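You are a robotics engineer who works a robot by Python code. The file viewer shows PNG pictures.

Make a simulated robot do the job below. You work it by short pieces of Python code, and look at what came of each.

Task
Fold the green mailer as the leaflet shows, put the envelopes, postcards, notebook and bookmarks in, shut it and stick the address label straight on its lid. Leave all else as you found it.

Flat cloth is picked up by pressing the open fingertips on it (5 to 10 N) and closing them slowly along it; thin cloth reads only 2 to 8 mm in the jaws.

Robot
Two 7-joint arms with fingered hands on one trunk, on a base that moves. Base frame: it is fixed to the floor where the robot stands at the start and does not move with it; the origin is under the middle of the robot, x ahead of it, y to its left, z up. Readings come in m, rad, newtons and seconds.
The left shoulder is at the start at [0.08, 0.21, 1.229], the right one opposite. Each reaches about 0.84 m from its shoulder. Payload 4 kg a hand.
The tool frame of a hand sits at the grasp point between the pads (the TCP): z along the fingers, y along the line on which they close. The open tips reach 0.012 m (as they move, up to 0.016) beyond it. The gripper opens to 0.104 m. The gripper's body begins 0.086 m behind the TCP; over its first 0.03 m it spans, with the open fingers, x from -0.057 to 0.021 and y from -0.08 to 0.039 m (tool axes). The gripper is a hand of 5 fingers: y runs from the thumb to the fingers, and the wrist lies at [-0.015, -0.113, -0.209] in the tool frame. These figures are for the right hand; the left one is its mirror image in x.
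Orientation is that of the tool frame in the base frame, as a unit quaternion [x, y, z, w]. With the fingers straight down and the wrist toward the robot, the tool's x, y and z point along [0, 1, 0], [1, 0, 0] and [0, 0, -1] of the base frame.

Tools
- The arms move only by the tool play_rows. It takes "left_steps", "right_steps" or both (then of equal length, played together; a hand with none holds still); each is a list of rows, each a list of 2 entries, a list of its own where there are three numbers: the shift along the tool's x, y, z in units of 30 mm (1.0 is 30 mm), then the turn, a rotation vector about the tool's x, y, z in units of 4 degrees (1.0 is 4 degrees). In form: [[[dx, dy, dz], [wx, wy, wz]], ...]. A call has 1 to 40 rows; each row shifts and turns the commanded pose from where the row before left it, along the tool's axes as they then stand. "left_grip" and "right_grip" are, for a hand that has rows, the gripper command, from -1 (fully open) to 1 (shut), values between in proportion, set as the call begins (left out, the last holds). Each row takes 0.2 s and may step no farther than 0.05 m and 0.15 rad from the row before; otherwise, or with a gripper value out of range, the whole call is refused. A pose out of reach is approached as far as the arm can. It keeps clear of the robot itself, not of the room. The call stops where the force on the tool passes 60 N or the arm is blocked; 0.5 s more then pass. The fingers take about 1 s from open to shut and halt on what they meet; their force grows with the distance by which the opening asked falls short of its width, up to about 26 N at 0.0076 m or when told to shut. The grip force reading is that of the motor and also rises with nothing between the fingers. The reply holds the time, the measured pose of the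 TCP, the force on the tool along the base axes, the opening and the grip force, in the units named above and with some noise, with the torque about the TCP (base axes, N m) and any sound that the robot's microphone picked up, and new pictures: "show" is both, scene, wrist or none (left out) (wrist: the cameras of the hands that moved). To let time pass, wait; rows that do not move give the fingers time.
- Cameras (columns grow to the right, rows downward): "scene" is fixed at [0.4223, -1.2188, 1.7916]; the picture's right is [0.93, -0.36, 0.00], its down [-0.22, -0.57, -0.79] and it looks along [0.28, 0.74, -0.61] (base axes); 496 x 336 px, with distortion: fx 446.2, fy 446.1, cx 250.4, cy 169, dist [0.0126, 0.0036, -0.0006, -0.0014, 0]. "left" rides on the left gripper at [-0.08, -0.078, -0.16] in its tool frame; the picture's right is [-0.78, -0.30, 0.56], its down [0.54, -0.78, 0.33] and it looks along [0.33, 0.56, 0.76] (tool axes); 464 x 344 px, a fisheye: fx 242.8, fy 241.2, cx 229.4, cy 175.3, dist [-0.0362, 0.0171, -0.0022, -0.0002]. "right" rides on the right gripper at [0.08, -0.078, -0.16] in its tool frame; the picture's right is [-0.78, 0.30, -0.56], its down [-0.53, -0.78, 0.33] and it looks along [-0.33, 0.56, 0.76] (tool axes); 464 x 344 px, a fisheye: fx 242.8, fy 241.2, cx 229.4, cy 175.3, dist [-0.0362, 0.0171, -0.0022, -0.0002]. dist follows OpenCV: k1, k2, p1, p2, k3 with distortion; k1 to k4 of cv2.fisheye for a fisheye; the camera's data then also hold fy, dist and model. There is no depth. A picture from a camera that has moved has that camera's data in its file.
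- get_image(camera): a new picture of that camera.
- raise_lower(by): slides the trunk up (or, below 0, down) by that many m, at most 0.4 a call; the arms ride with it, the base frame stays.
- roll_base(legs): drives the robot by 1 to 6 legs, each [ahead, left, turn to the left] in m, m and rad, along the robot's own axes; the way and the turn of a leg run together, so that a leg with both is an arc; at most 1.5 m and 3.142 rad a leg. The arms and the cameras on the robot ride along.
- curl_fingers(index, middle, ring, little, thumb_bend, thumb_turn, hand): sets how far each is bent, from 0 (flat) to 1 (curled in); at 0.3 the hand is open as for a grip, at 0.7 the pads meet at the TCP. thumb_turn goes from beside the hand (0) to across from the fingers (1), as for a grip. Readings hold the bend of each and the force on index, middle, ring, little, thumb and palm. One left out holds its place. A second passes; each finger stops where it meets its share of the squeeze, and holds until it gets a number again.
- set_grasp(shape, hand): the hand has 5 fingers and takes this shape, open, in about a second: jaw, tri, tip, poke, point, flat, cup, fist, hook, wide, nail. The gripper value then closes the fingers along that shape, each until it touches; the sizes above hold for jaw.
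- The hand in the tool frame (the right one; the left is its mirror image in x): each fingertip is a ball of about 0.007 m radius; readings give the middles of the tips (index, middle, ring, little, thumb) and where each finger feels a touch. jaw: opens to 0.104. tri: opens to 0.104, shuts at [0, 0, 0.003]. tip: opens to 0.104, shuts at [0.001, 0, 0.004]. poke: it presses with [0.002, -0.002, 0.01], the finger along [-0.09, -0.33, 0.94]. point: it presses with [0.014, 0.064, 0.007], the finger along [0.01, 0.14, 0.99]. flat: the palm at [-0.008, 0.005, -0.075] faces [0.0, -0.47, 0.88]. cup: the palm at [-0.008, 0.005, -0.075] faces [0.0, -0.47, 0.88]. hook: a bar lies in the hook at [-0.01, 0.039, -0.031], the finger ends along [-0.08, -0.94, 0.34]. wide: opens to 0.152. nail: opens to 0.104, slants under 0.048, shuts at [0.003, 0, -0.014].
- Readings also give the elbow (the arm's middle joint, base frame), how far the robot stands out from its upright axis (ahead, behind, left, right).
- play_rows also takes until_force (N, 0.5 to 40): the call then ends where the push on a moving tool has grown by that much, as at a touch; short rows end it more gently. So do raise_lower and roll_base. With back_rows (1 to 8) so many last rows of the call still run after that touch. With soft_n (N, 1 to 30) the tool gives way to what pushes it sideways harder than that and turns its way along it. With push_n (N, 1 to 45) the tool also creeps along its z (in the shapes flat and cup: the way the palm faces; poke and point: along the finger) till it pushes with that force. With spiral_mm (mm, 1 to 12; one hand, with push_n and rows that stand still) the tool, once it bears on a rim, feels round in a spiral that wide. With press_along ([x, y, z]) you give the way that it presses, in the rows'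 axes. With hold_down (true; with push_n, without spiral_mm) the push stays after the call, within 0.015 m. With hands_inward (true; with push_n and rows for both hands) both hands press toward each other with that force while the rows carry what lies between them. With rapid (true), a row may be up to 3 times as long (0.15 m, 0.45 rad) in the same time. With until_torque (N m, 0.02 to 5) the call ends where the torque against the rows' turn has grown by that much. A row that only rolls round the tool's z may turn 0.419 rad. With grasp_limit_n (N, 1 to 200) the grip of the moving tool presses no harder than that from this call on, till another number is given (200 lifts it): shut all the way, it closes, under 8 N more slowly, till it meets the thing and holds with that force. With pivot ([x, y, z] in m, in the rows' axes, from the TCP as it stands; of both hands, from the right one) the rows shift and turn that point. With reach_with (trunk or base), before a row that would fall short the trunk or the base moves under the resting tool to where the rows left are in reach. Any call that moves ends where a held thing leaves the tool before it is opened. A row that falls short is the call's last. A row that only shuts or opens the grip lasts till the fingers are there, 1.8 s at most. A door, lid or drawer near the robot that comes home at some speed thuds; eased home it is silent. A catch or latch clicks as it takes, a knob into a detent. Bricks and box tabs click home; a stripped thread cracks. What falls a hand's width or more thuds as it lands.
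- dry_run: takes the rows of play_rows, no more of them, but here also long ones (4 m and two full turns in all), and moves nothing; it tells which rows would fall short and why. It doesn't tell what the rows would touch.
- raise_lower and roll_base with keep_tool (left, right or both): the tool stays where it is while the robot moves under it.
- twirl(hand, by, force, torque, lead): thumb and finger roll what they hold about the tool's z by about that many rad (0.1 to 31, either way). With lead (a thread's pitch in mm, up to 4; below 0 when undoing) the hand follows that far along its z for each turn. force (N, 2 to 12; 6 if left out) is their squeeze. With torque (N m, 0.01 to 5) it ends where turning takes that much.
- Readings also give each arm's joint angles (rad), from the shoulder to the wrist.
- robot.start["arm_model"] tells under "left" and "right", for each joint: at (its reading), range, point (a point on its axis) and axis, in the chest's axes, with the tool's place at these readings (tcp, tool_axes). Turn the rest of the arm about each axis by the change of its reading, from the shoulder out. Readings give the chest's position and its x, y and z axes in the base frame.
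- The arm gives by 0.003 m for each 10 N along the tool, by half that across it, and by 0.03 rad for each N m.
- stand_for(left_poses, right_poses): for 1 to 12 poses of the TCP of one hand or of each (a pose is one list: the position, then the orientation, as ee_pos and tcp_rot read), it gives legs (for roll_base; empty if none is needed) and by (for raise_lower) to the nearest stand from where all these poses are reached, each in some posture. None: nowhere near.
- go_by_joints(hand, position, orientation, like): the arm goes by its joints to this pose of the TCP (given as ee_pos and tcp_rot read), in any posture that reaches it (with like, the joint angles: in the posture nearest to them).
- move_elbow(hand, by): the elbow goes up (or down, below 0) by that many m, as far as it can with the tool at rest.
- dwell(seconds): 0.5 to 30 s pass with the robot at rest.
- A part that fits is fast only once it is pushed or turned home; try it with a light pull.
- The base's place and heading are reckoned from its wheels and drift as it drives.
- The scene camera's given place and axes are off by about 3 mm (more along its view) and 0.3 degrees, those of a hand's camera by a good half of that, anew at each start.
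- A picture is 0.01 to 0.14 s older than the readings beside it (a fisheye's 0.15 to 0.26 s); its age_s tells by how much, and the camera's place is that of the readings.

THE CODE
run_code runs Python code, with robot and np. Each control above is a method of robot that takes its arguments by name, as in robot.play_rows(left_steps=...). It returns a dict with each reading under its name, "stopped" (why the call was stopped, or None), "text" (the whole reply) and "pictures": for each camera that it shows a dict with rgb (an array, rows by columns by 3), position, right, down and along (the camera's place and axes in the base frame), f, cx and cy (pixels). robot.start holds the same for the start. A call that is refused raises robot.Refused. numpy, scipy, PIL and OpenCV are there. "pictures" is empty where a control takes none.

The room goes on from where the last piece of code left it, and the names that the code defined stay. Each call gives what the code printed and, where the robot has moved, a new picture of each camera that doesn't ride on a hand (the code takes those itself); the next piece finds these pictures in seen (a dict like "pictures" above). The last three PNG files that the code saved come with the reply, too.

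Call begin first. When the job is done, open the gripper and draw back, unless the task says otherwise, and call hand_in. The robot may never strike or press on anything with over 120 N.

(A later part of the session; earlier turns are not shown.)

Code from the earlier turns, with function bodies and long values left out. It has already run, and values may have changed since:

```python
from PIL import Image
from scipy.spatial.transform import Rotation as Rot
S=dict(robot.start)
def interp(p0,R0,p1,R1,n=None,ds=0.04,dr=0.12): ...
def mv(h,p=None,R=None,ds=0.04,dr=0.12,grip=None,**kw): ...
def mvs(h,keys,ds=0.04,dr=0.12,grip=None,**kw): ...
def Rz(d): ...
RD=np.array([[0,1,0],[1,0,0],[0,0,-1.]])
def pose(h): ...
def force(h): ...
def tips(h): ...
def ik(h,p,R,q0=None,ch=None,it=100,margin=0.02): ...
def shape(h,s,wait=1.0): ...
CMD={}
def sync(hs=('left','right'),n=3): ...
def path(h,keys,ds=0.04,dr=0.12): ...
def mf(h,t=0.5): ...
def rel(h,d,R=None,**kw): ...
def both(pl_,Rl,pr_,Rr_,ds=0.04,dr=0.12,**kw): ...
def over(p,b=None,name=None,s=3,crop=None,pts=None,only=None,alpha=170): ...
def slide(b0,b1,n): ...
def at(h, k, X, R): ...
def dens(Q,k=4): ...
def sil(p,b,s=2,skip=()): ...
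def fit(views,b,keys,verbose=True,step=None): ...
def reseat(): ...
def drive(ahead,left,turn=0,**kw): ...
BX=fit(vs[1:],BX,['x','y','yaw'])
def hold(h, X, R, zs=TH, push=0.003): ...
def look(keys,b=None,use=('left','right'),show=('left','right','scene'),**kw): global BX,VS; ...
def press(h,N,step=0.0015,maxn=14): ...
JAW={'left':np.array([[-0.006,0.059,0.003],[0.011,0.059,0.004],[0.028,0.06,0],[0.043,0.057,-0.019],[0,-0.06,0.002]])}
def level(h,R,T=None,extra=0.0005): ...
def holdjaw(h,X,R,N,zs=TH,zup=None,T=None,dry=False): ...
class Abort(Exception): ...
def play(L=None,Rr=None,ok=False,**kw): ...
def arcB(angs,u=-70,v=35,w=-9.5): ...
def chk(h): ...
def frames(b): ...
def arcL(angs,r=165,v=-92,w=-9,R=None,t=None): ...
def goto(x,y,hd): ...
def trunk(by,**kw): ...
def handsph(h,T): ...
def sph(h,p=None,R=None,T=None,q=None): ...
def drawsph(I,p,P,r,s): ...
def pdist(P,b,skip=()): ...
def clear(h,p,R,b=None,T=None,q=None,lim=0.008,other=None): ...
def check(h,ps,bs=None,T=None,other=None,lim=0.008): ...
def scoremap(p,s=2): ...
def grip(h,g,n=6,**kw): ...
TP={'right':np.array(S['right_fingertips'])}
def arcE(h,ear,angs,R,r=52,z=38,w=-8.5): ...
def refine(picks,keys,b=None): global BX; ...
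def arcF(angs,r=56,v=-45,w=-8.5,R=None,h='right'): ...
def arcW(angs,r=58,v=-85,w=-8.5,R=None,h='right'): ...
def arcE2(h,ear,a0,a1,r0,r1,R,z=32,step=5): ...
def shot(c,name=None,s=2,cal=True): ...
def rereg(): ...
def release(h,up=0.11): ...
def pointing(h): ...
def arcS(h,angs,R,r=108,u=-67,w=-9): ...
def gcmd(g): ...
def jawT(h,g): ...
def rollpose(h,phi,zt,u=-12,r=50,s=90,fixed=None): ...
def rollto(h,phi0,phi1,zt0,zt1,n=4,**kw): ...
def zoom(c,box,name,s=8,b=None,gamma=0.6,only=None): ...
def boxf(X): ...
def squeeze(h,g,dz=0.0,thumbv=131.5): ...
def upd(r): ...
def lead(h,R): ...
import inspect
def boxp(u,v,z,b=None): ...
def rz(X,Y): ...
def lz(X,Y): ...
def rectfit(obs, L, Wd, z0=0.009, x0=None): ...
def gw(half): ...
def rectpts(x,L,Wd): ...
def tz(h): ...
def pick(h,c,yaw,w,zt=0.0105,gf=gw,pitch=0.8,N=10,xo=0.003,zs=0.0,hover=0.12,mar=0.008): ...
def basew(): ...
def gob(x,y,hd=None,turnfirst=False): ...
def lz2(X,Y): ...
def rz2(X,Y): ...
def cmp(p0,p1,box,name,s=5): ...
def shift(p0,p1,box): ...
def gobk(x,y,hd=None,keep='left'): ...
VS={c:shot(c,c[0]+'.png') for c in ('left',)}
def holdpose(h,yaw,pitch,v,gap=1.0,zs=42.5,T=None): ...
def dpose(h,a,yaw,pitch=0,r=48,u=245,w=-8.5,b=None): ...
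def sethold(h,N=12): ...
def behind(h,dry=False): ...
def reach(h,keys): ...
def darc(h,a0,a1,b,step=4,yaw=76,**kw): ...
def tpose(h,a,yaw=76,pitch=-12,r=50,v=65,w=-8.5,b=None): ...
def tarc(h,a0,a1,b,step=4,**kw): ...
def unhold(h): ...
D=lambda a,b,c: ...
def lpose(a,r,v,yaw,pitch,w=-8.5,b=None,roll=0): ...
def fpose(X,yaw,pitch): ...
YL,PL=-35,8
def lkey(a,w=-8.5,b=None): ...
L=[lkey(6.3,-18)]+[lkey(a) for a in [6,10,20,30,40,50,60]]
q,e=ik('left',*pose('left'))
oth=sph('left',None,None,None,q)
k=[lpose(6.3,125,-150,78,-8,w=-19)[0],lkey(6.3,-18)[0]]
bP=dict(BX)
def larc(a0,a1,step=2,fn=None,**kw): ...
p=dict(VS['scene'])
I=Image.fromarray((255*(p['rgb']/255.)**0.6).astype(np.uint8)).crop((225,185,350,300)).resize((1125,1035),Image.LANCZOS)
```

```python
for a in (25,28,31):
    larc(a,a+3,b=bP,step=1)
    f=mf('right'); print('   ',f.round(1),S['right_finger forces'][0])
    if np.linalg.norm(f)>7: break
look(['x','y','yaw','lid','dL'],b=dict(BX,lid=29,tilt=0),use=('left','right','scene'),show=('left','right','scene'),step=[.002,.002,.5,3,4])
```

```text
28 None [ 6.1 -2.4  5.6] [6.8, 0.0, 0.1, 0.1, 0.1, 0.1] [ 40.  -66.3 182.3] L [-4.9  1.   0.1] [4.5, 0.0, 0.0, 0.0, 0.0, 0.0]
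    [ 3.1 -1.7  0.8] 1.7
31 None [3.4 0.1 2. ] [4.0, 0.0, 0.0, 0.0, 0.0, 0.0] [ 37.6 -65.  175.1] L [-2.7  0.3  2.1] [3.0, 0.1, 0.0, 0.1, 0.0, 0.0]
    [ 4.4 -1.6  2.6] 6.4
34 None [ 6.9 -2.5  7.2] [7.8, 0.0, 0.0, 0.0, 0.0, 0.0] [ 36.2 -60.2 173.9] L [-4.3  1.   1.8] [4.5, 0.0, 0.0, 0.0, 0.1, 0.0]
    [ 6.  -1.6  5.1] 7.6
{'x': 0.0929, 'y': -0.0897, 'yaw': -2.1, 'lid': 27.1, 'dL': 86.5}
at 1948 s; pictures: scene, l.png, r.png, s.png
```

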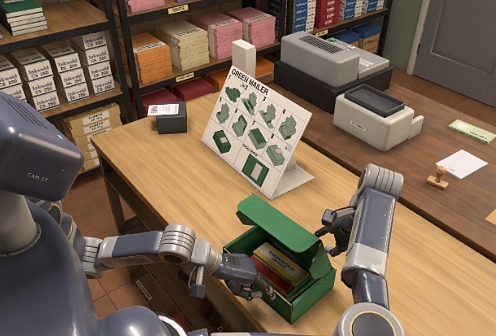

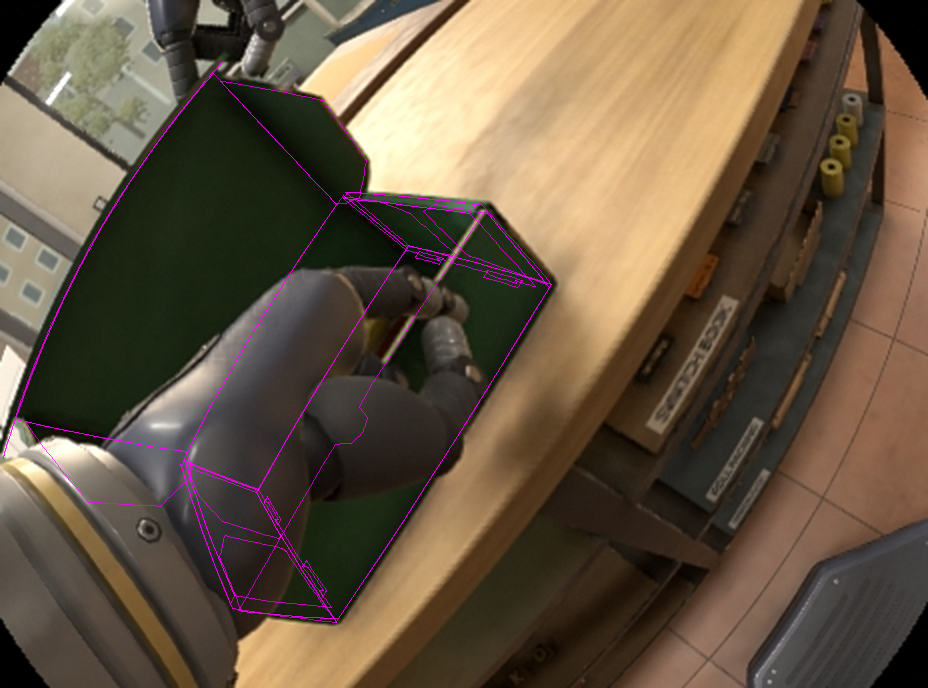

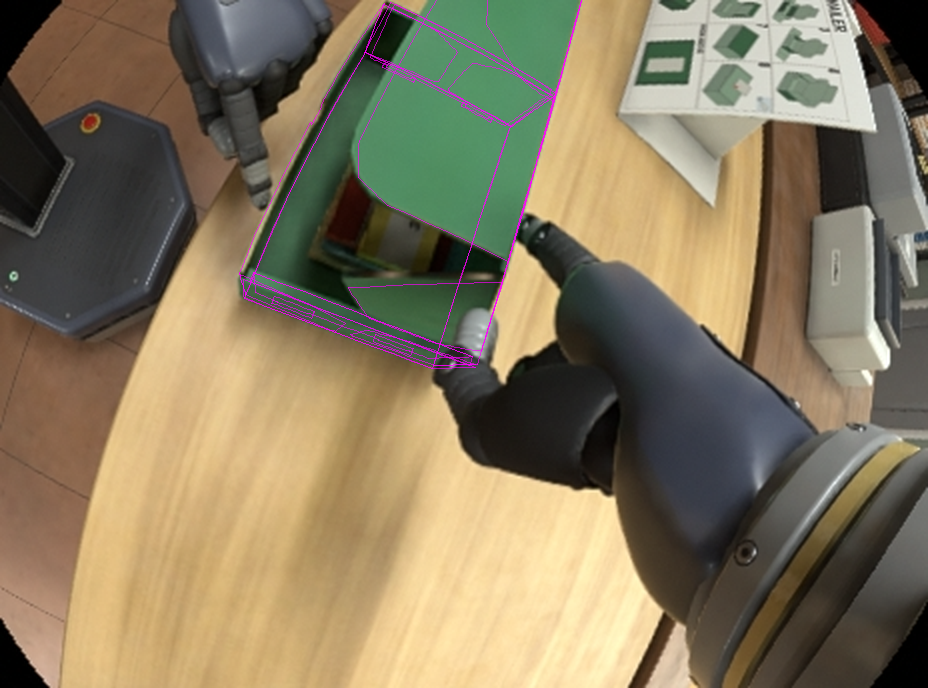

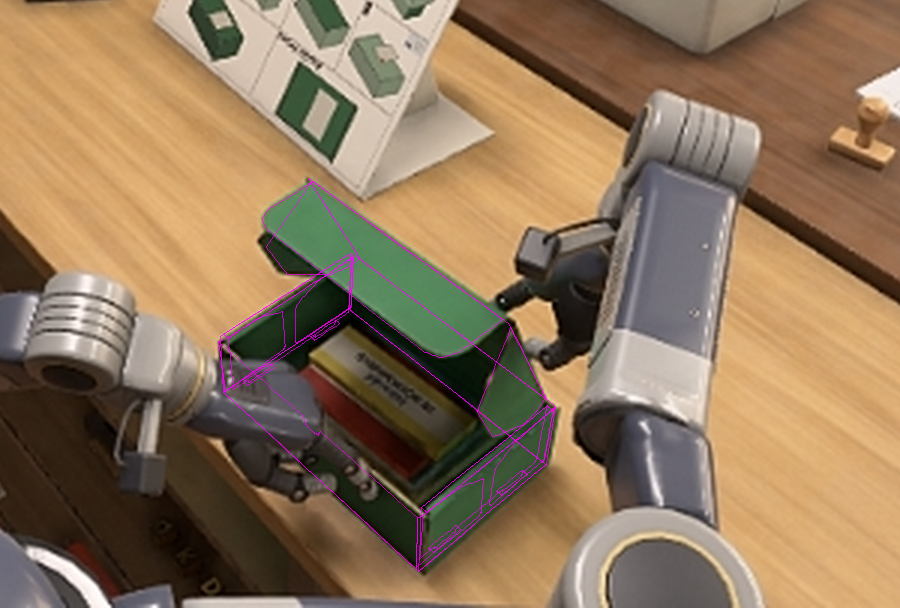

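```python
mv('right',*lkey(24,b=bP,w=-14)[0],ds=0.003,quiet=True,ok=True)
mv('right',*lpose(8,120,-85,80,-12,w=-16,b=bP)[0],ds=0.006,quiet=True,ok=True)
rel('right',[0.0,-0.10,0.0],ds=0.02,quiet=True,ok=True); chk('right')
rel('left',[-0.015,0,0.0],ds=0.005,quiet=True,ok=True); rel('left',[-0.01,0.05,0.06],quiet=True); chk('left')
mv('left',boxp(-60,250,190),Rz(-55)@RD,quiet=True)
pointing('left')
look(['x','y','yaw','lid','dL','tuck'],b=dict(BX,lid=10,dL=79),use=('left','right','scene'),show=('left','right','scene'),step=[.002,.002,.5,3,4,3])
```

```text
resync right [0.0001 0.0027 0.0001]
[0.0, 1.0, 1.0, 1.0, 0.99, 0.87]
{'x': 0.0993, 'y': -0.0956, 'yaw': -3.7, 'lid': 15.6, 'dL': 81.9, 'tuck': 68.8}
at 1967 s; pictures: scene, l.png, r.png, s.png
```

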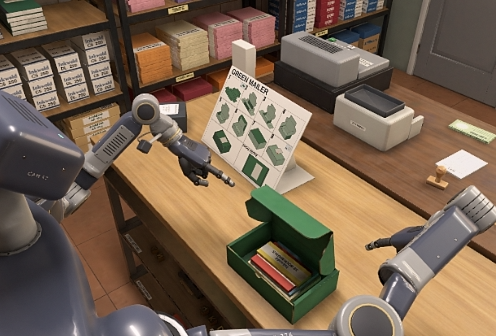

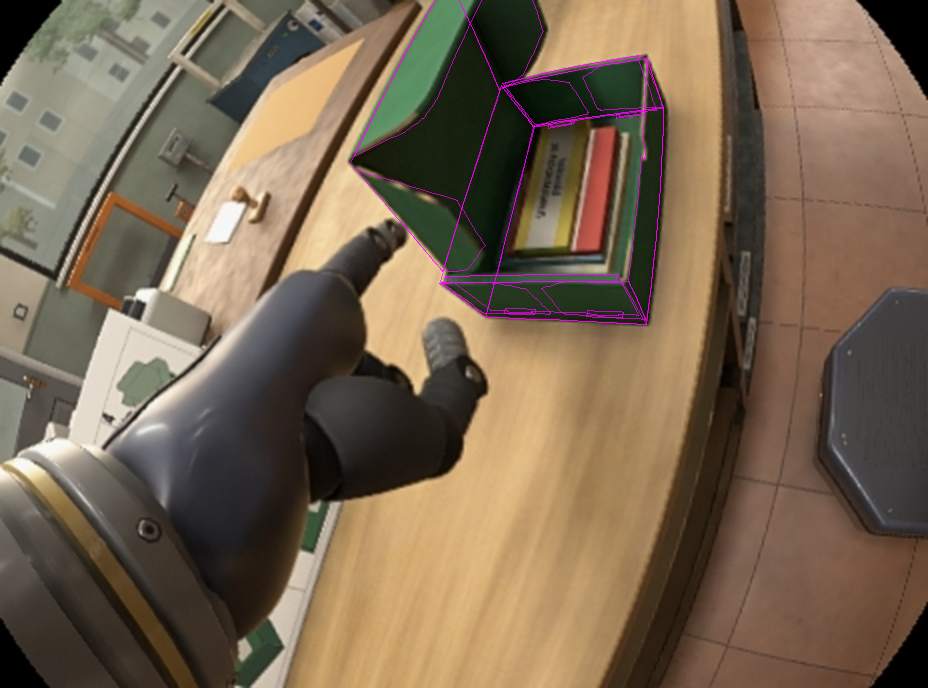

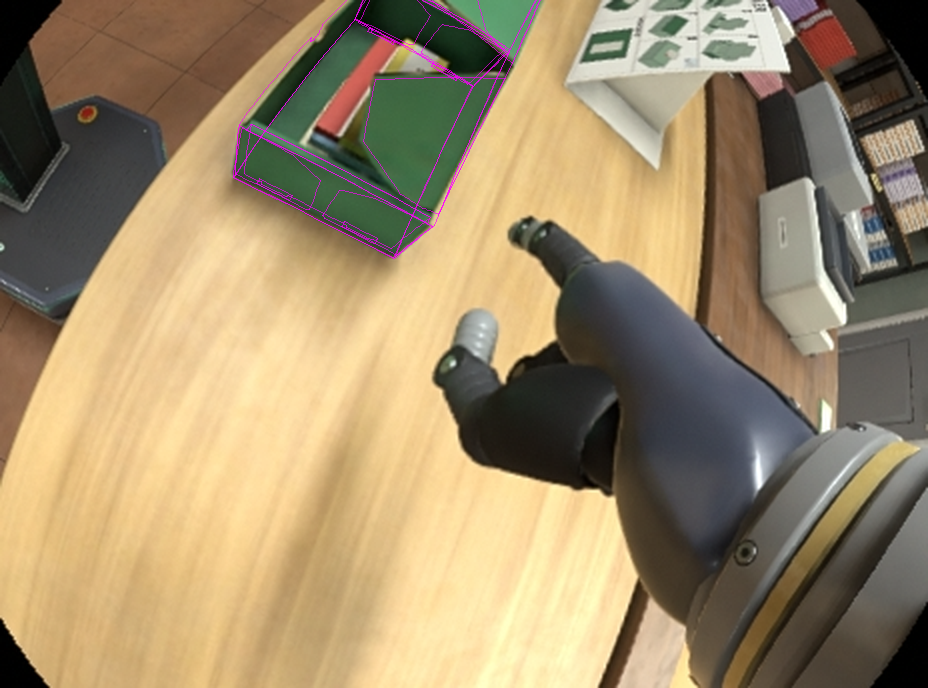

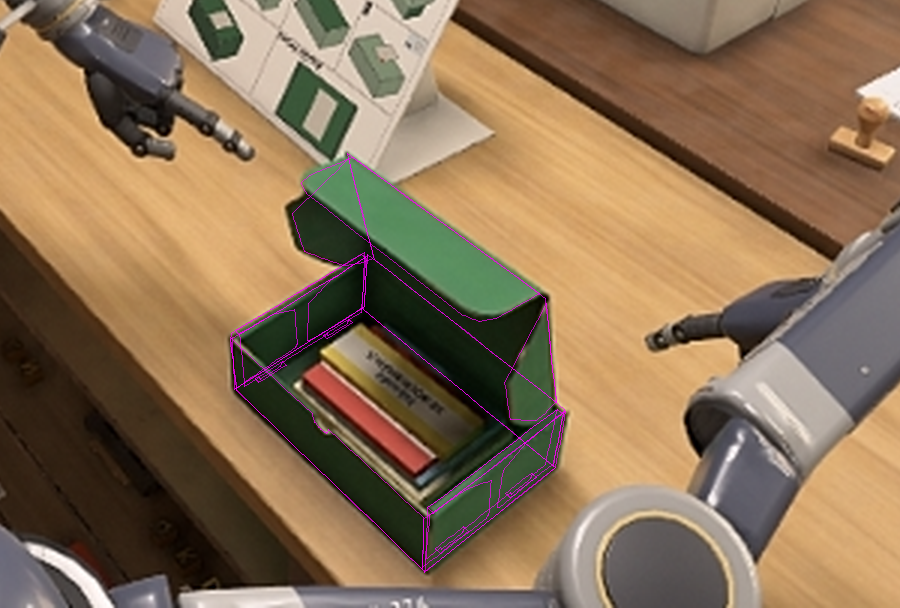

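```python
BX.update(dL=77,dR=78)
bD=dict(BX)
kl=dpose('left',76,76,w=-25,b=bD)[0]; kr=dpose('right',76,76,w=-25,b=bD)[0]
for h in ('left','right'):
    L=[dpose(h,a,76,b=bD) for a in (76,95,116)]; check(h,[l[0] for l in L],[l[1] for l in L],TP[h],lim=0.012); print(reach(h,[kl if h=='left' else kr]+[l[0] for l in L]))
both(*dpose('left',76,76,w=-60,b=bD)[0],*dpose('right',76,76,w=-60,b=bD)[0],quiet=True)
both(*kl,*kr,ds=0.015,quiet=True); chk('left'); chk('right')
def darc2(a0,a1,b,step=3,**kw):
    A=np.linspace(a0,a1,int(np.ceil(abs(a1-a0)/step))+1)[1:]; W={}
    for h in ('left','right'):
        w=[dpose(h,a,76,b=b,**kw)[0] for a in A]; W[h]=interp(*CMD[h],*w[0],3)+w[1:]
    r=play(L=W['left'],Rr=W['right'],quiet=True,ok=True)
    print(a1,r['stopped'],[(mf(h).round(1),S[h+'_finger forces'][0],boxf(tips(h)[0]).round(1)) for h in ('left','right')])
darc2(72,100,bD); darc2(100,116,bD)
look(['x','y','yaw','lid'],b=dict(BX,dL=116,dR=116),use=('left','right','scene'),show=('left','right','scene'),step=[.002,.002,.5,3])
```

```text
0  dL:f0=0
1  dL:f0=0
2  dL:f0=0
True
0  dR:f0=0
1  dR:f0=0
2  dR:f0=0
True
resync left [ 0.001  -0.0009 -0.0024]
100 None [(array([-0.2,  1.3,  0.1]), 0.5, array([ 13. , 118.8, 150.2])), (array([-0. , -1.6, -0.3]), 1.3, array([   2.4, -105.5,  163.2]))]
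116 None [(array([-0.5,  0.3, -0.2]), 0.3, array([  1. ,  98.1, 155.4])), (array([-0.5, -0.2,  0.2]), 0.3, array([ 19.6, -94.8, 163.7]))]
{'x': 0.1007, 'y': -0.0949, 'yaw': -3.2, 'lid': 1.0}
at 1981 s; pictures: scene, l.png, r.png, s.png
```

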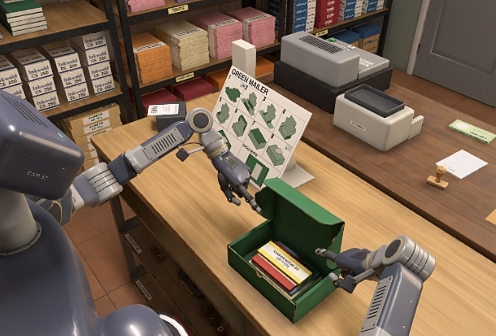

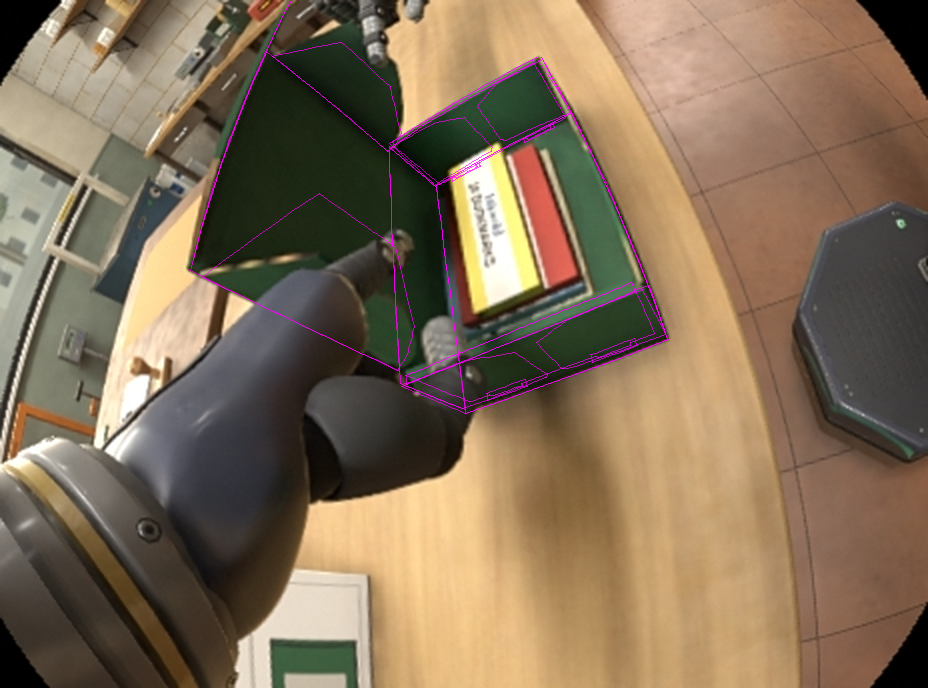

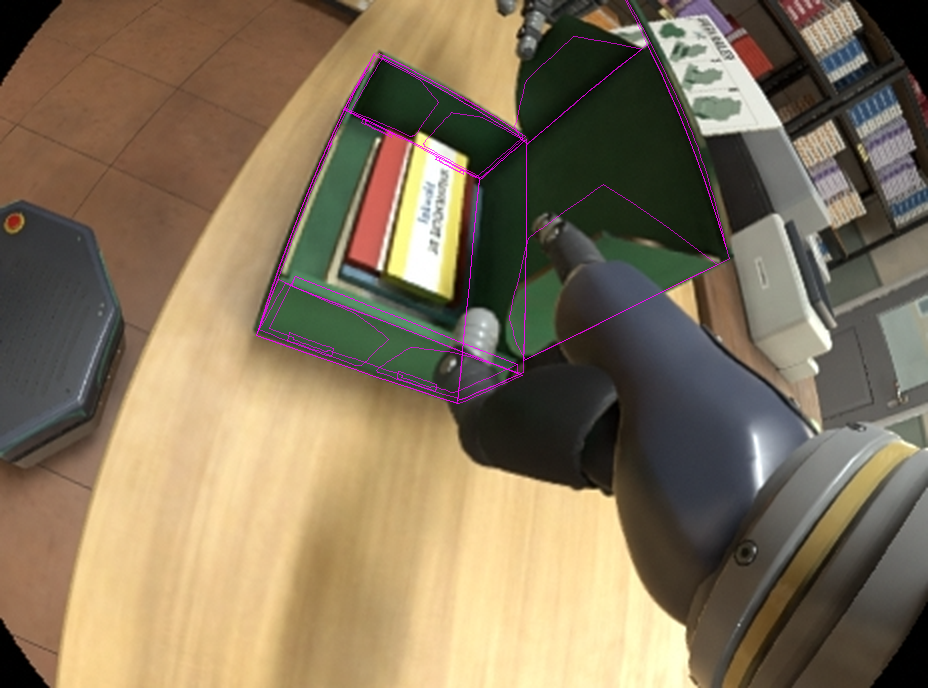

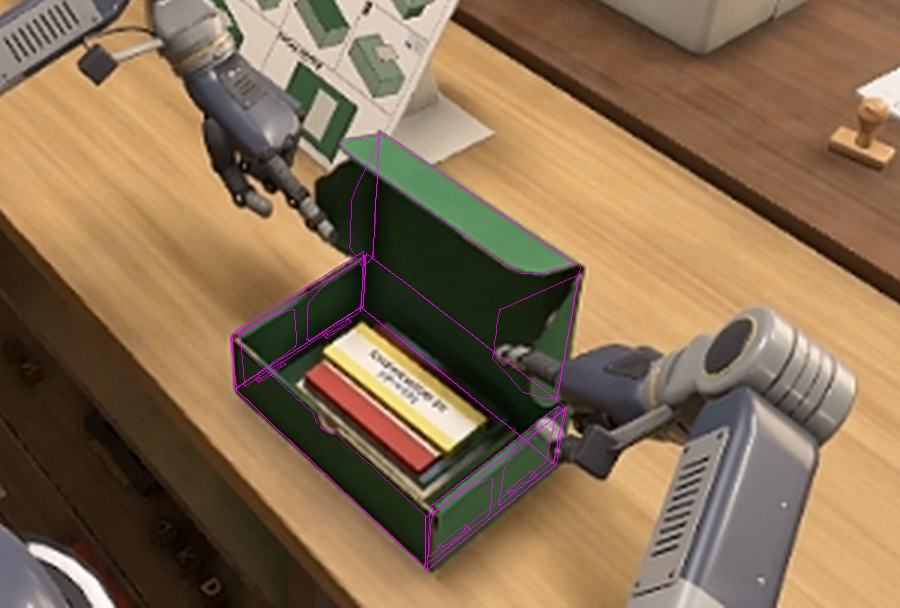

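```python
D=lambda a,b,c: Rz(BX['yaw'])@np.array([a,b,c])
both(CMD['left'][0]+D(-0.02,0.005,0),None,CMD['right'][0]+D(-0.025,-0.005,0),None,ds=0.008,quiet=True,ok=True)
both(CMD['left'][0]+D(0,0.07,0),None,CMD['right'][0]+D(0,-0.07,0),None,ds=0.015,quiet=True,ok=True)
look(['x','y','yaw','lid'],b=dict(BX,dL=78,dR=78,lid=5),use=('left','right','scene'),show=('left','right','scene'),step=[.002,.002,.5,3])
for h in ('left','right'):
    print(h,np.round([boxf(tips(h)[0]) for i in range(1)],1), boxf(CMD[h][0]+CMD[h][1]@TP[h][0]).round(1),S[h+'_fingertips'][0])
```

```text
{'x': 0.1008, 'y': -0.0967, 'yaw': -3.1, 'lid': 3.4}
left [[-10.2 174.9 159.4]] [ -9.6 173.5 154.5] [-0.0116, 0.0984, -0.0266]
right [[ -16.8 -173.3  155.9]] [ -16.9 -171.7  154.5] [0.012, 0.096, -0.0246]
at 1984 s; pictures: scene, l.png, r.png, s.png
```

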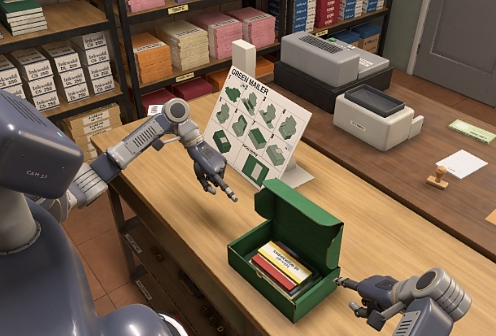

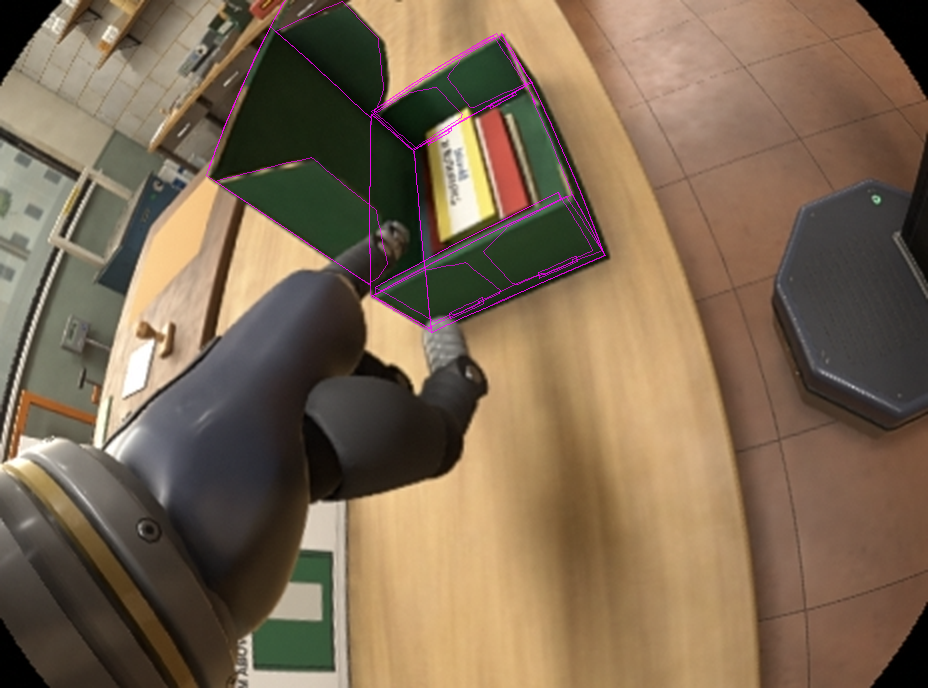

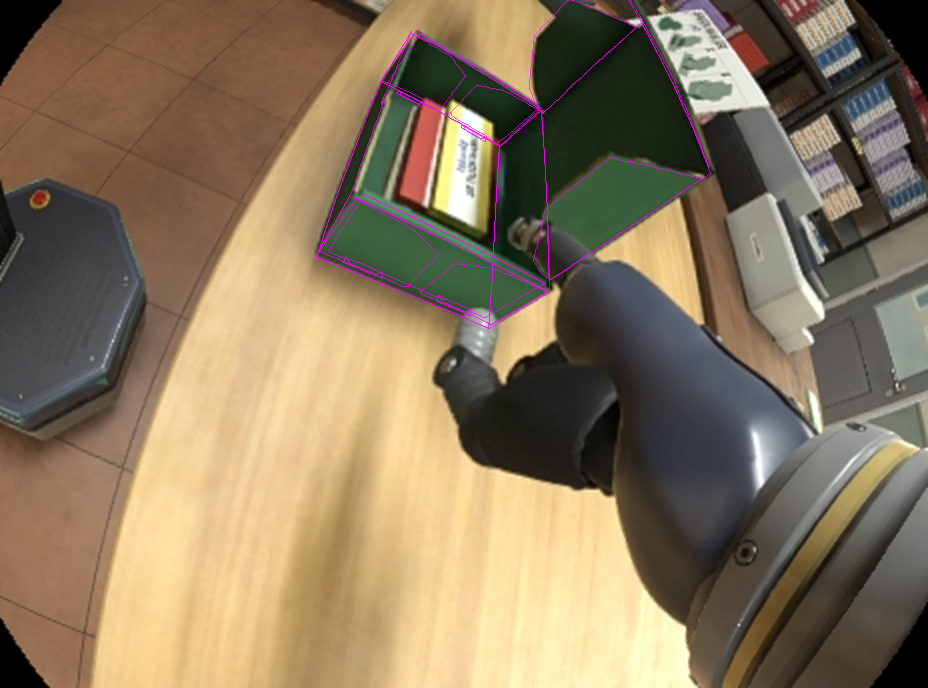

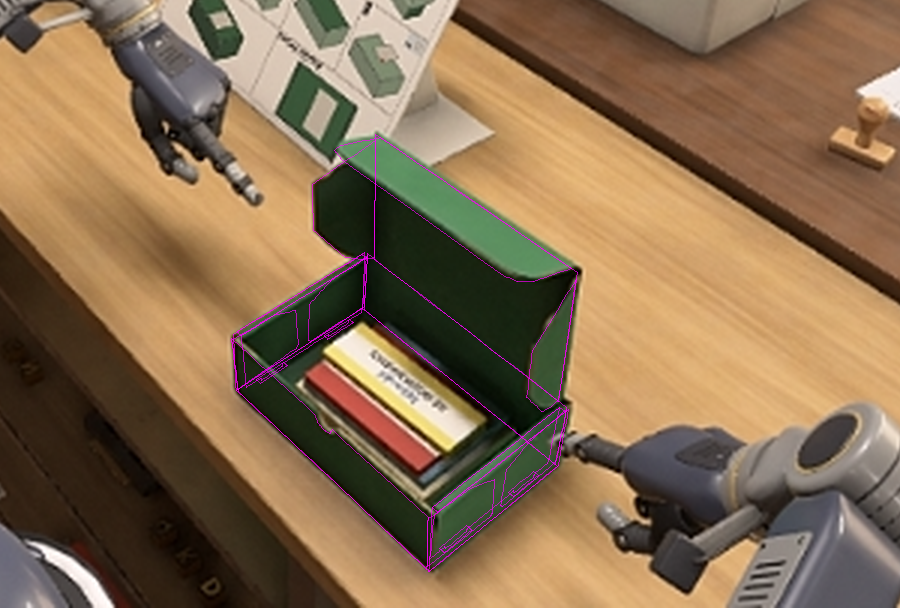

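```python
A={'left':[],'right':[]}
for i in range(10):
    upd(robot.dwell(seconds=0.5))
    for h in A: A[h].append(np.r_[boxf(pose(h)[0]),boxf(tips(h)[0]),np.array(S[h+'_fingertips'][0])*1000,np.degrees(Rot.from_matrix(CMD[h][1].T@pose(h)[1]).as_rotvec())])
for h in A: print(h,np.round(np.mean(A[h],0),1),'\n',np.round(np.std(A[h],0),1),boxf(CMD[h][0]).round(1),S[h+'_joint angles'])
```

```text
left [-21.  273.2 132.3 -10.2 174.7 158.9 -11.6  98.4 -26.6   0.   -0.1   0.4] 
 [0. 0. 0. 0. 0. 0. 0. 0. 0. 0. 0. 0.] [-20.6 269.6 130.5] [0.805, 1.098, -0.859, 1.171, 1.433, -1.709, -1.141]
right [ -29.5 -268.9  131.   -16.7 -173.   155.8   12.    96.   -24.6   -0.1    0.2    0.1] 
 [0. 0. 0. 0. 0. 0. 0. 0. 0. 0. 0. 0.] [ -30.  -267.4  130.5] [0.967, 1.297, -1.276, 1.216, 1.791, -1.456, -1.122]
at 1989 s; pictures: scene
```

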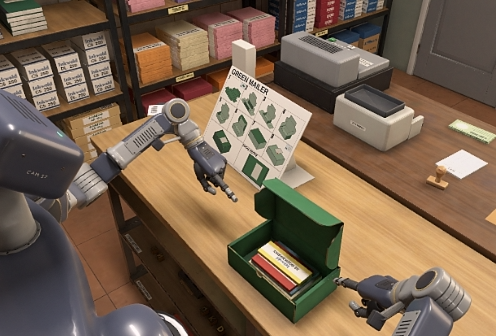

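```python
bD=dict(BX,lid=0.5)
both(*dpose('left',76,76,w=-40,r=42,b=bD)[0],*dpose('right',76,76,w=-40,r=42,b=bD)[0],quiet=True,ds=0.015)
for i in range(6):
    print([(np.round(boxf(pose(h)[0])-boxf(CMD[h][0]),1).tolist(),np.round(np.degrees(Rot.from_matrix(CMD[h][1].T@pose(h)[1]).as_rotvec()),1).tolist(),S[h+'_fingertips'][0]) for h in ('left','right')])
    upd(robot.dwell(seconds=0.5))
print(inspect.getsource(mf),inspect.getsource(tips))
```

```text
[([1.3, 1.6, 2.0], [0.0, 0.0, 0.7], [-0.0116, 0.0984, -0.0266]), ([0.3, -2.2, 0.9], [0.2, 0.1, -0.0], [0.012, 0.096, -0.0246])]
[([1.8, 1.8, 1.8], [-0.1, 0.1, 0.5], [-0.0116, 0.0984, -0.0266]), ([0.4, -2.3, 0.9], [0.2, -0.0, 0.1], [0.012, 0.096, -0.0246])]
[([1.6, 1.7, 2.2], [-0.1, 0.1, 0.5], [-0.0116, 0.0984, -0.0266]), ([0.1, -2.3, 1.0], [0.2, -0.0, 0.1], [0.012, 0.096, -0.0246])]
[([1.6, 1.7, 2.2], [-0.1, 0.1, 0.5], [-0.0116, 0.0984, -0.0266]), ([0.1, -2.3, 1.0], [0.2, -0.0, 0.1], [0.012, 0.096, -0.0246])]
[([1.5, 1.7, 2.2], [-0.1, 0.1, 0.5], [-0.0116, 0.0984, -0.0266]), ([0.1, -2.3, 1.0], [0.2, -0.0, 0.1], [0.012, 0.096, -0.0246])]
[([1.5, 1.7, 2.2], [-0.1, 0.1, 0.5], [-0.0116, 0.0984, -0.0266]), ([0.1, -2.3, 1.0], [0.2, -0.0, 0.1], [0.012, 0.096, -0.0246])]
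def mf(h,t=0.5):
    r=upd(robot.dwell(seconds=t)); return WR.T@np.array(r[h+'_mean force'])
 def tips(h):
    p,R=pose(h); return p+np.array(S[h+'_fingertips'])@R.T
at 1994 s; pictures: scene
```

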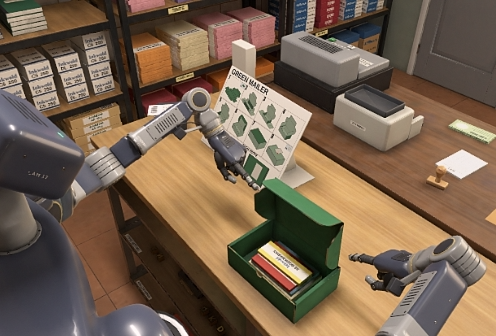

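```python
chk('left'); chk('right'); sync()
bD=dict(BX,lid=0)
both(*dpose('left',76,76,w=-14,r=40,b=bD)[0],*dpose('right',76,76,w=-14,r=40,b=bD)[0],quiet=True,ds=0.01)
darc2(74,105,bD,r=40,step=2)
for i in range(4):
    print([(np.round(boxf(pose(h)[0])-boxf(CMD[h][0]),1).tolist(),np.round(np.degrees(Rot.from_matrix(CMD[h][1].T@pose(h)[1]).as_rotvec()),1).tolist(),S[h+'_fingertips'][0],S[h+'_finger forces'][0]) for h in ('left','right')])
    upd(robot.dwell(seconds=0.5))
look(['x','y','yaw','lid'],b=dict(BX,dL=105,dR=105),use=('left','right','scene'),show=('left','right'),step=[.002,.002,.5,3])
```

```text
resync left [0.0017 0.0016 0.0022]
resync right [-0.0001 -0.0023  0.001 ]
105 None [(array([-0.1,  1.9, -0.1]), 1.1, array([ 39.5, 103.7, 175.4])), (array([-0.3, -1.4,  0.4]), 0.9, array([  36.9, -109.2,  164.8]))]
[([-1.0, 0.7, -0.5], [-0.1, -0.0, 0.1], [-0.0196, 0.099, -0.0303], 1.5), ([1.0, 1.6, -0.9], [-0.2, 0.2, -0.1], [0.0159, 0.093, -0.0194], 0.9)]
[([-0.4, 0.3, -2.0], [0.0, 0.0, 0.1], [-0.0102, 0.0938, -0.0222], 1.8), ([-0.0, -0.8, -1.5], [-0.1, 0.1, -0.1], [0.0185, 0.0993, -0.0285], 1.3)]
[([-1.4, -2.0, -0.8], [-0.2, 0.1, 0.1], [-0.0051, 0.0939, -0.0214], 1.0), ([-0.3, -1.1, -1.7], [0.0, 0.1, -0.2], [0.0037, 0.0971, -0.0263], 1.8)]
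[([-1.6, -2.0, -0.8], [-0.1, -0.0, -0.0], [-0.017, 0.0948, -0.023], 0.8), ([-1.0, 0.3, -1.3], [0.0, 0.0, -0.3], [0.0111, 0.1029, -0.0325], 1.3)]
{'x': 0.1069, 'y': -0.0969, 'yaw': -1.2, 'lid': 0.7}
at 2011 s; pictures: scene, l.png, r.png
```

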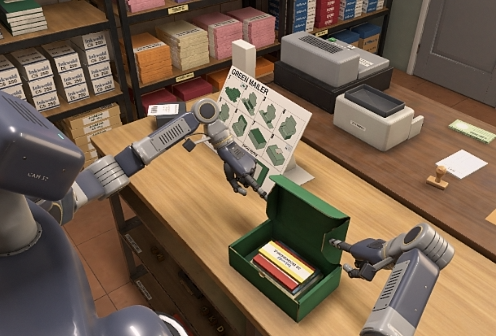

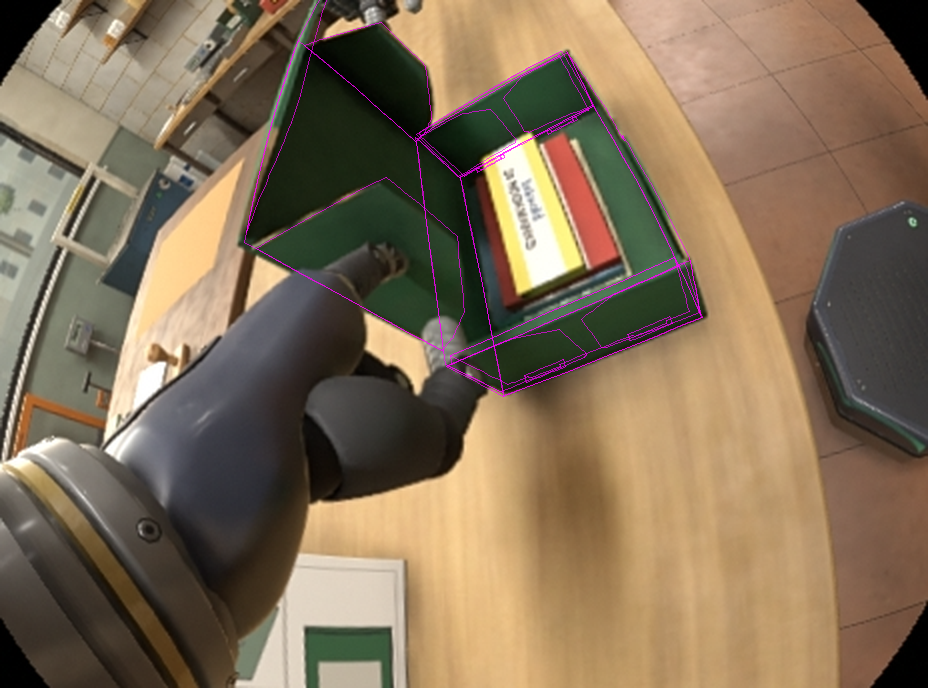

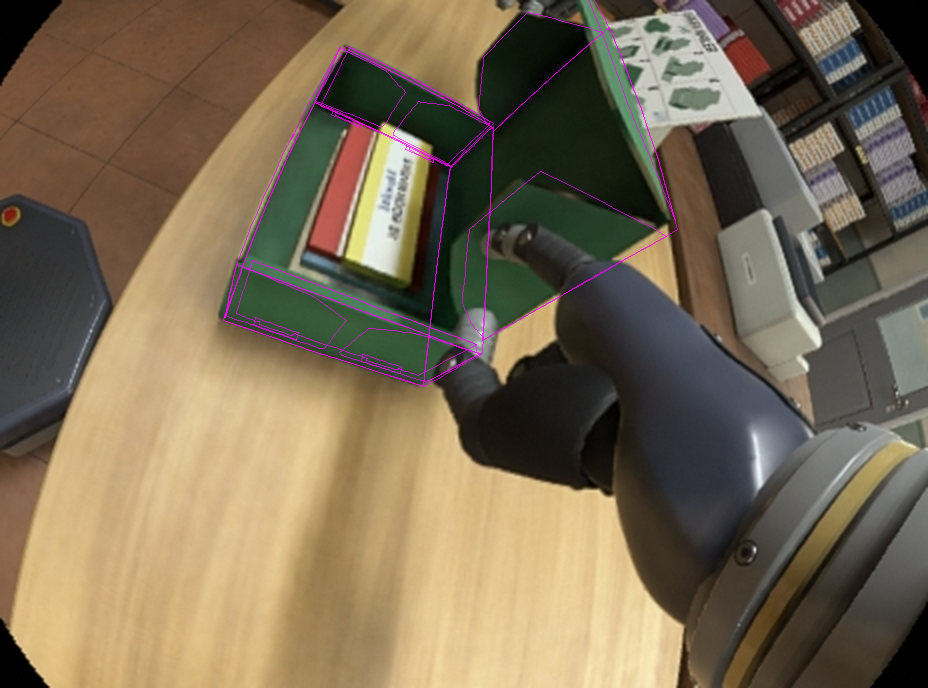

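```python
bD=dict(BX,x=0.105,yaw=-2.2,lid=0.5)
darc2(105,117,bD,r=42,step=2)
look([],b=dict(BX,dL=117,dR=117),show=()); over(VS['left'],BX,'a.png',2)
both(CMD['left'][0]+D(0.0,0.06,0),None,CMD['right'][0]+D(0.0,-0.06,0),None,ds=0.008,quiet=True,ok=True)
both(CMD['left'][0]+D(-0.04,0.04,0),None,CMD['right'][0]+D(-0.04,-0.04,0),None,ds=0.02,quiet=True,ok=True)
look(['x','y','yaw','lid'],b=dict(BX,dL=88,dR=88,tuck=65),use=('left','right','scene'),show=('left','right'),step=[.002,.002,.5,3])
```

```text
117 None [(array([-0.1,  0.9,  0. ]), 1.0, array([ 42.1, 103.1, 165.5])), (array([-0.4, -0.8,  0.2]), 0.3, array([  43.7, -107.3,  163. ]))]
{'x': 0.1288, 'y': -0.0985, 'yaw': -0.9, 'lid': 0.8}
at 2022 s; pictures: scene, a.png, l.png, r.png
```

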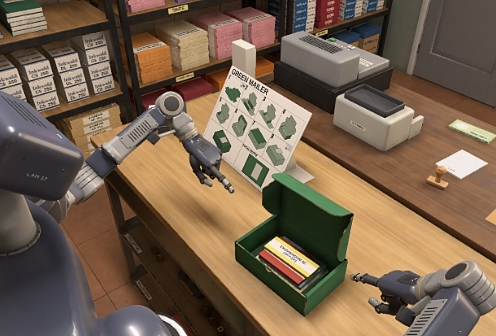

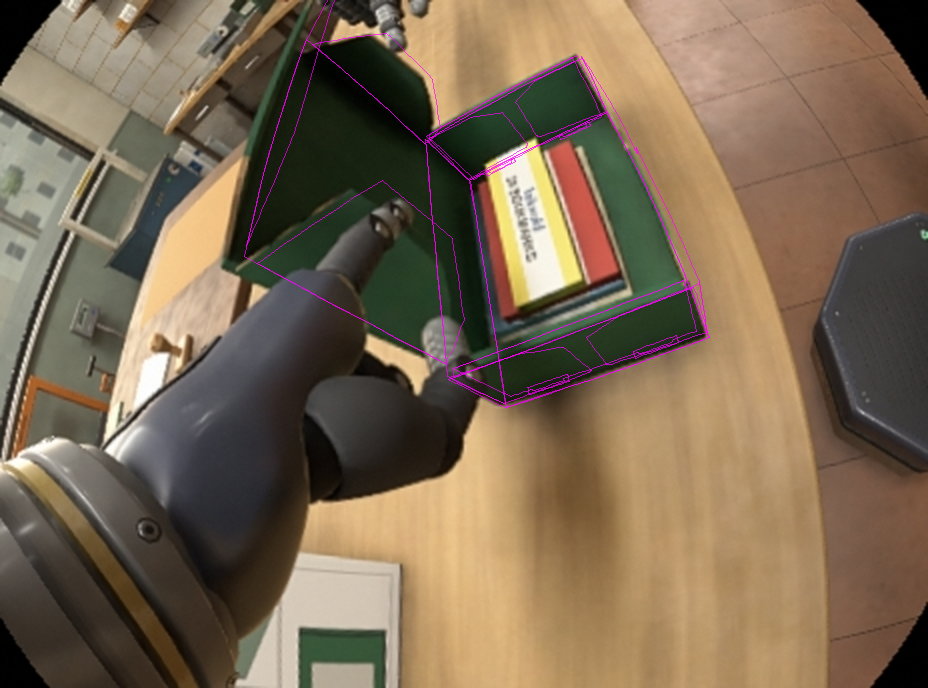

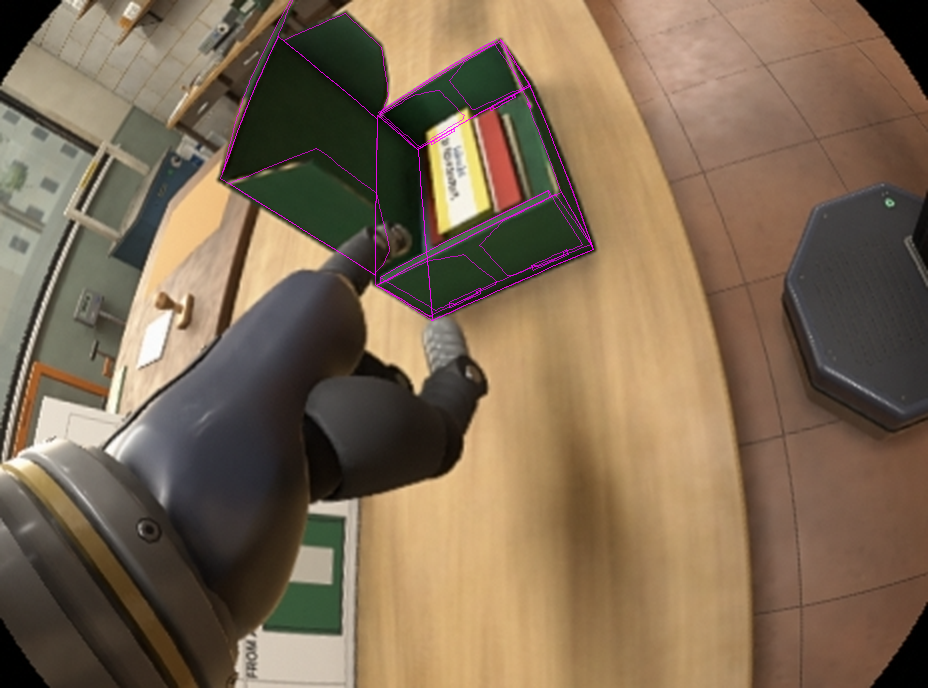

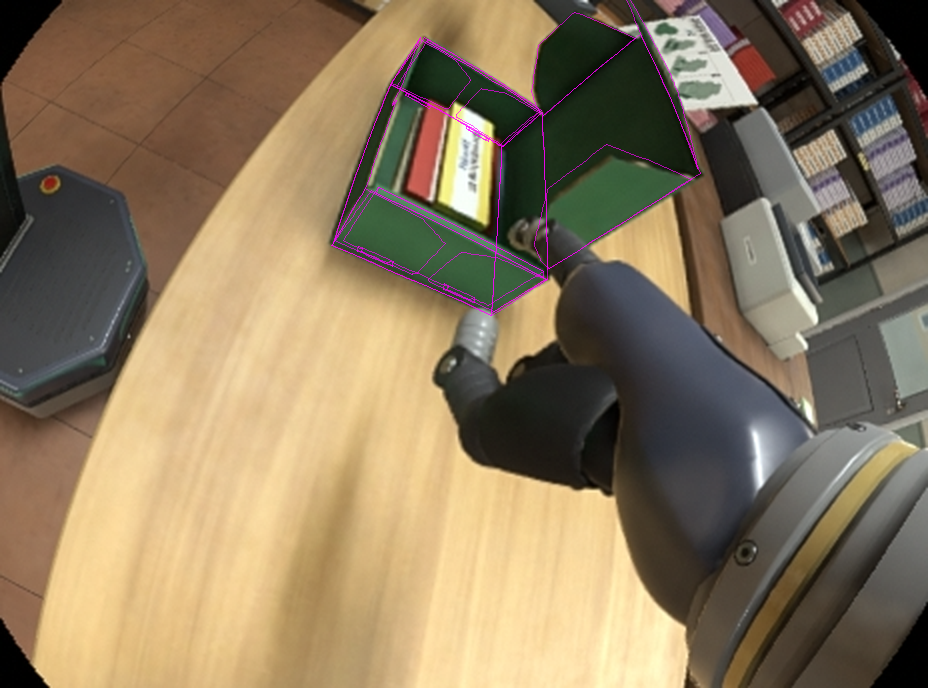

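```python
BX.update(dL=81,dR=81)
def takehold(h,N=13):
    s=1 if h=='left' else -1
    mv(h,boxp(-70,s*230,200),Rz(BX['yaw']-s*35)@RD,quiet=True); shape(h,'jaw',1)
    p,R,n=holdpose(h,30,55,-s*10,gap=1.5,zs=50)
    kh=[(p+D(-0.09,s*0.03,0.06),R),(p+D(-0.035,0,0.035),R),(p+D(-0.006,0,0.018),R)]
    for i,(pp,RR) in enumerate(path(h,kh)):
        c=clear(h,pp,RR,BX,JAW[h],None,lim=0.004)
        if c: raise Abort(c)
    assert reach(h,kh+[(p,R)])
    mvs(h,kh,ds=0.03,quiet=True); chk(h)
    mv(h,p+[0,0,0.002],R,ds=0.004,until_force=4,quiet=True); press(h,N); print(boxf(tips(h)).round(1).tolist())
takehold('right')
look(['x','y','yaw','lid'],use=('left','scene'),show=(),step=[.002,.002,.5,3])
bD=dict(BX,lid=0)
k=[dpose('left',80,76,w=-40,r=43,b=bD)[0],dpose('left',80,76,w=-14,r=43,b=bD)[0]]
assert reach('left',k+[dpose('left',120,76,r=43,b=bD)[0]])
mvs('left',k,ds=0.015,quiet=True); chk('left')
darc('left',78,105,bD,r=43,step=3); darc('left',105,118,bD,r=43,step=2)
look(['x','y','yaw','lid'],b=dict(BX,dL=116),use=('left','scene'),show=('left','scene'),step=[.002,.002,.5,3])
```

```text
press right [ 0.1548 -0.0727  0.0945] [-3.6558 -2.9517 14.12  ] [0.0, 0.0, 0.0, 0.0, 13.8, 0.0]
[[53.4, 49.6, 139.8], [63.1, 35.1, 140.6], [68.8, 20.1, 143.2], [61.8, -2.3, 152.6], [4.9, 17.3, 57.1]]
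{'x': 0.1308, 'y': -0.0995, 'yaw': -0.3, 'lid': 1.0}
105 None [-0.3  1.3 -0.5] [1.3, 0.0, 0.0, 0.1, 0.0, 0.1] [-1.7 -1.3 12.2] [0.0, 0.1, 0.0, 0.0, 12.4, 0.0] [ 30.3 101.9 172.8]
118 None [-0.7  1.2 -0.5] [1.7, 0.0, 0.0, 0.1, 0.0, 0.0] [-1.9 -1.6 12. ] [0.0, 0.0, 0.1, 0.0, 12.1, 0.1] [ 47.3  98.7 172.3]
{'x': 0.1314, 'y': -0.0984, 'yaw': -0.5, 'lid': 0.5}
at 2069 s; pictures: scene, l.png, s.png
```

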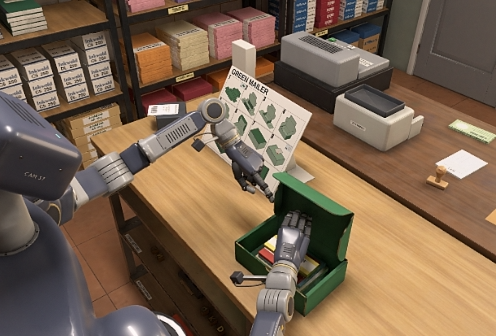

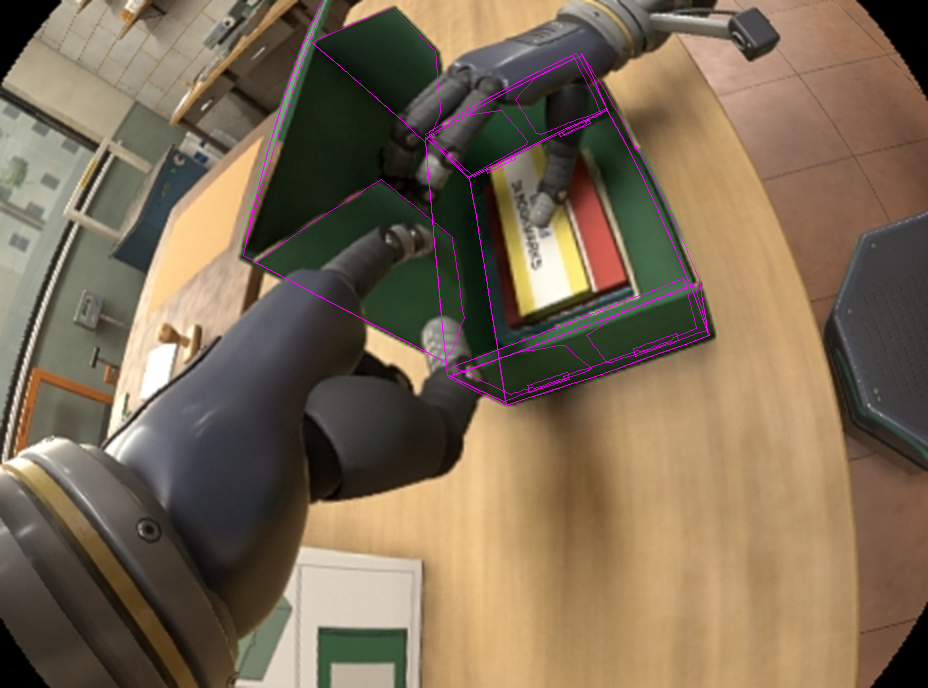

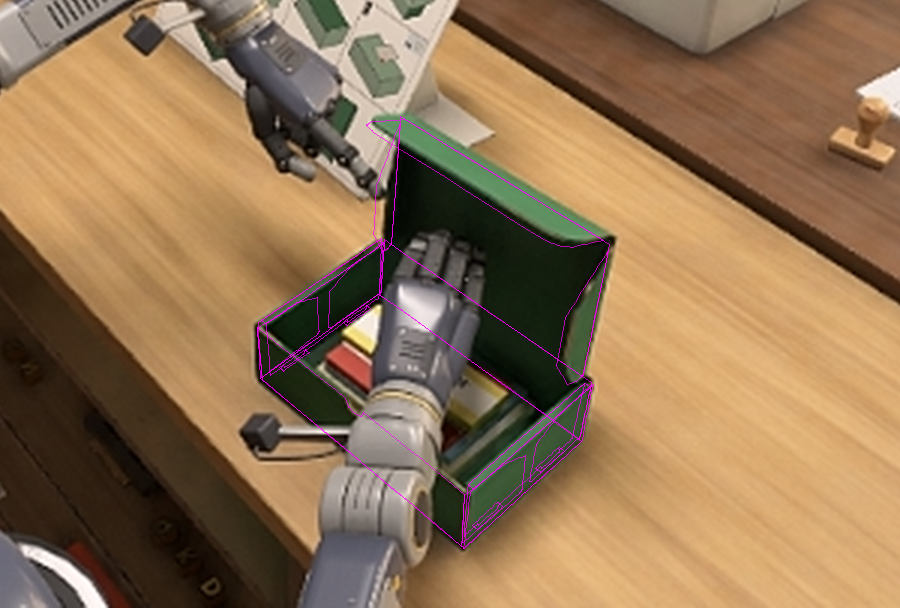

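```python
upd(robot.dwell(seconds=3))
rel('left',D(0,0.05,0),ds=0.006,quiet=True,ok=True); rel('left',D(-0.02,0.03,0),ds=0.02,quiet=True,ok=True)
upd(robot.dwell(seconds=2))
look(['lid'],b=dict(BX,dL=90),use=('left','scene'),show=('left','scene'),step=[2])
```

```text
{'lid': 0.2}
at 2082 s; pictures: scene, l.png, s.png
```

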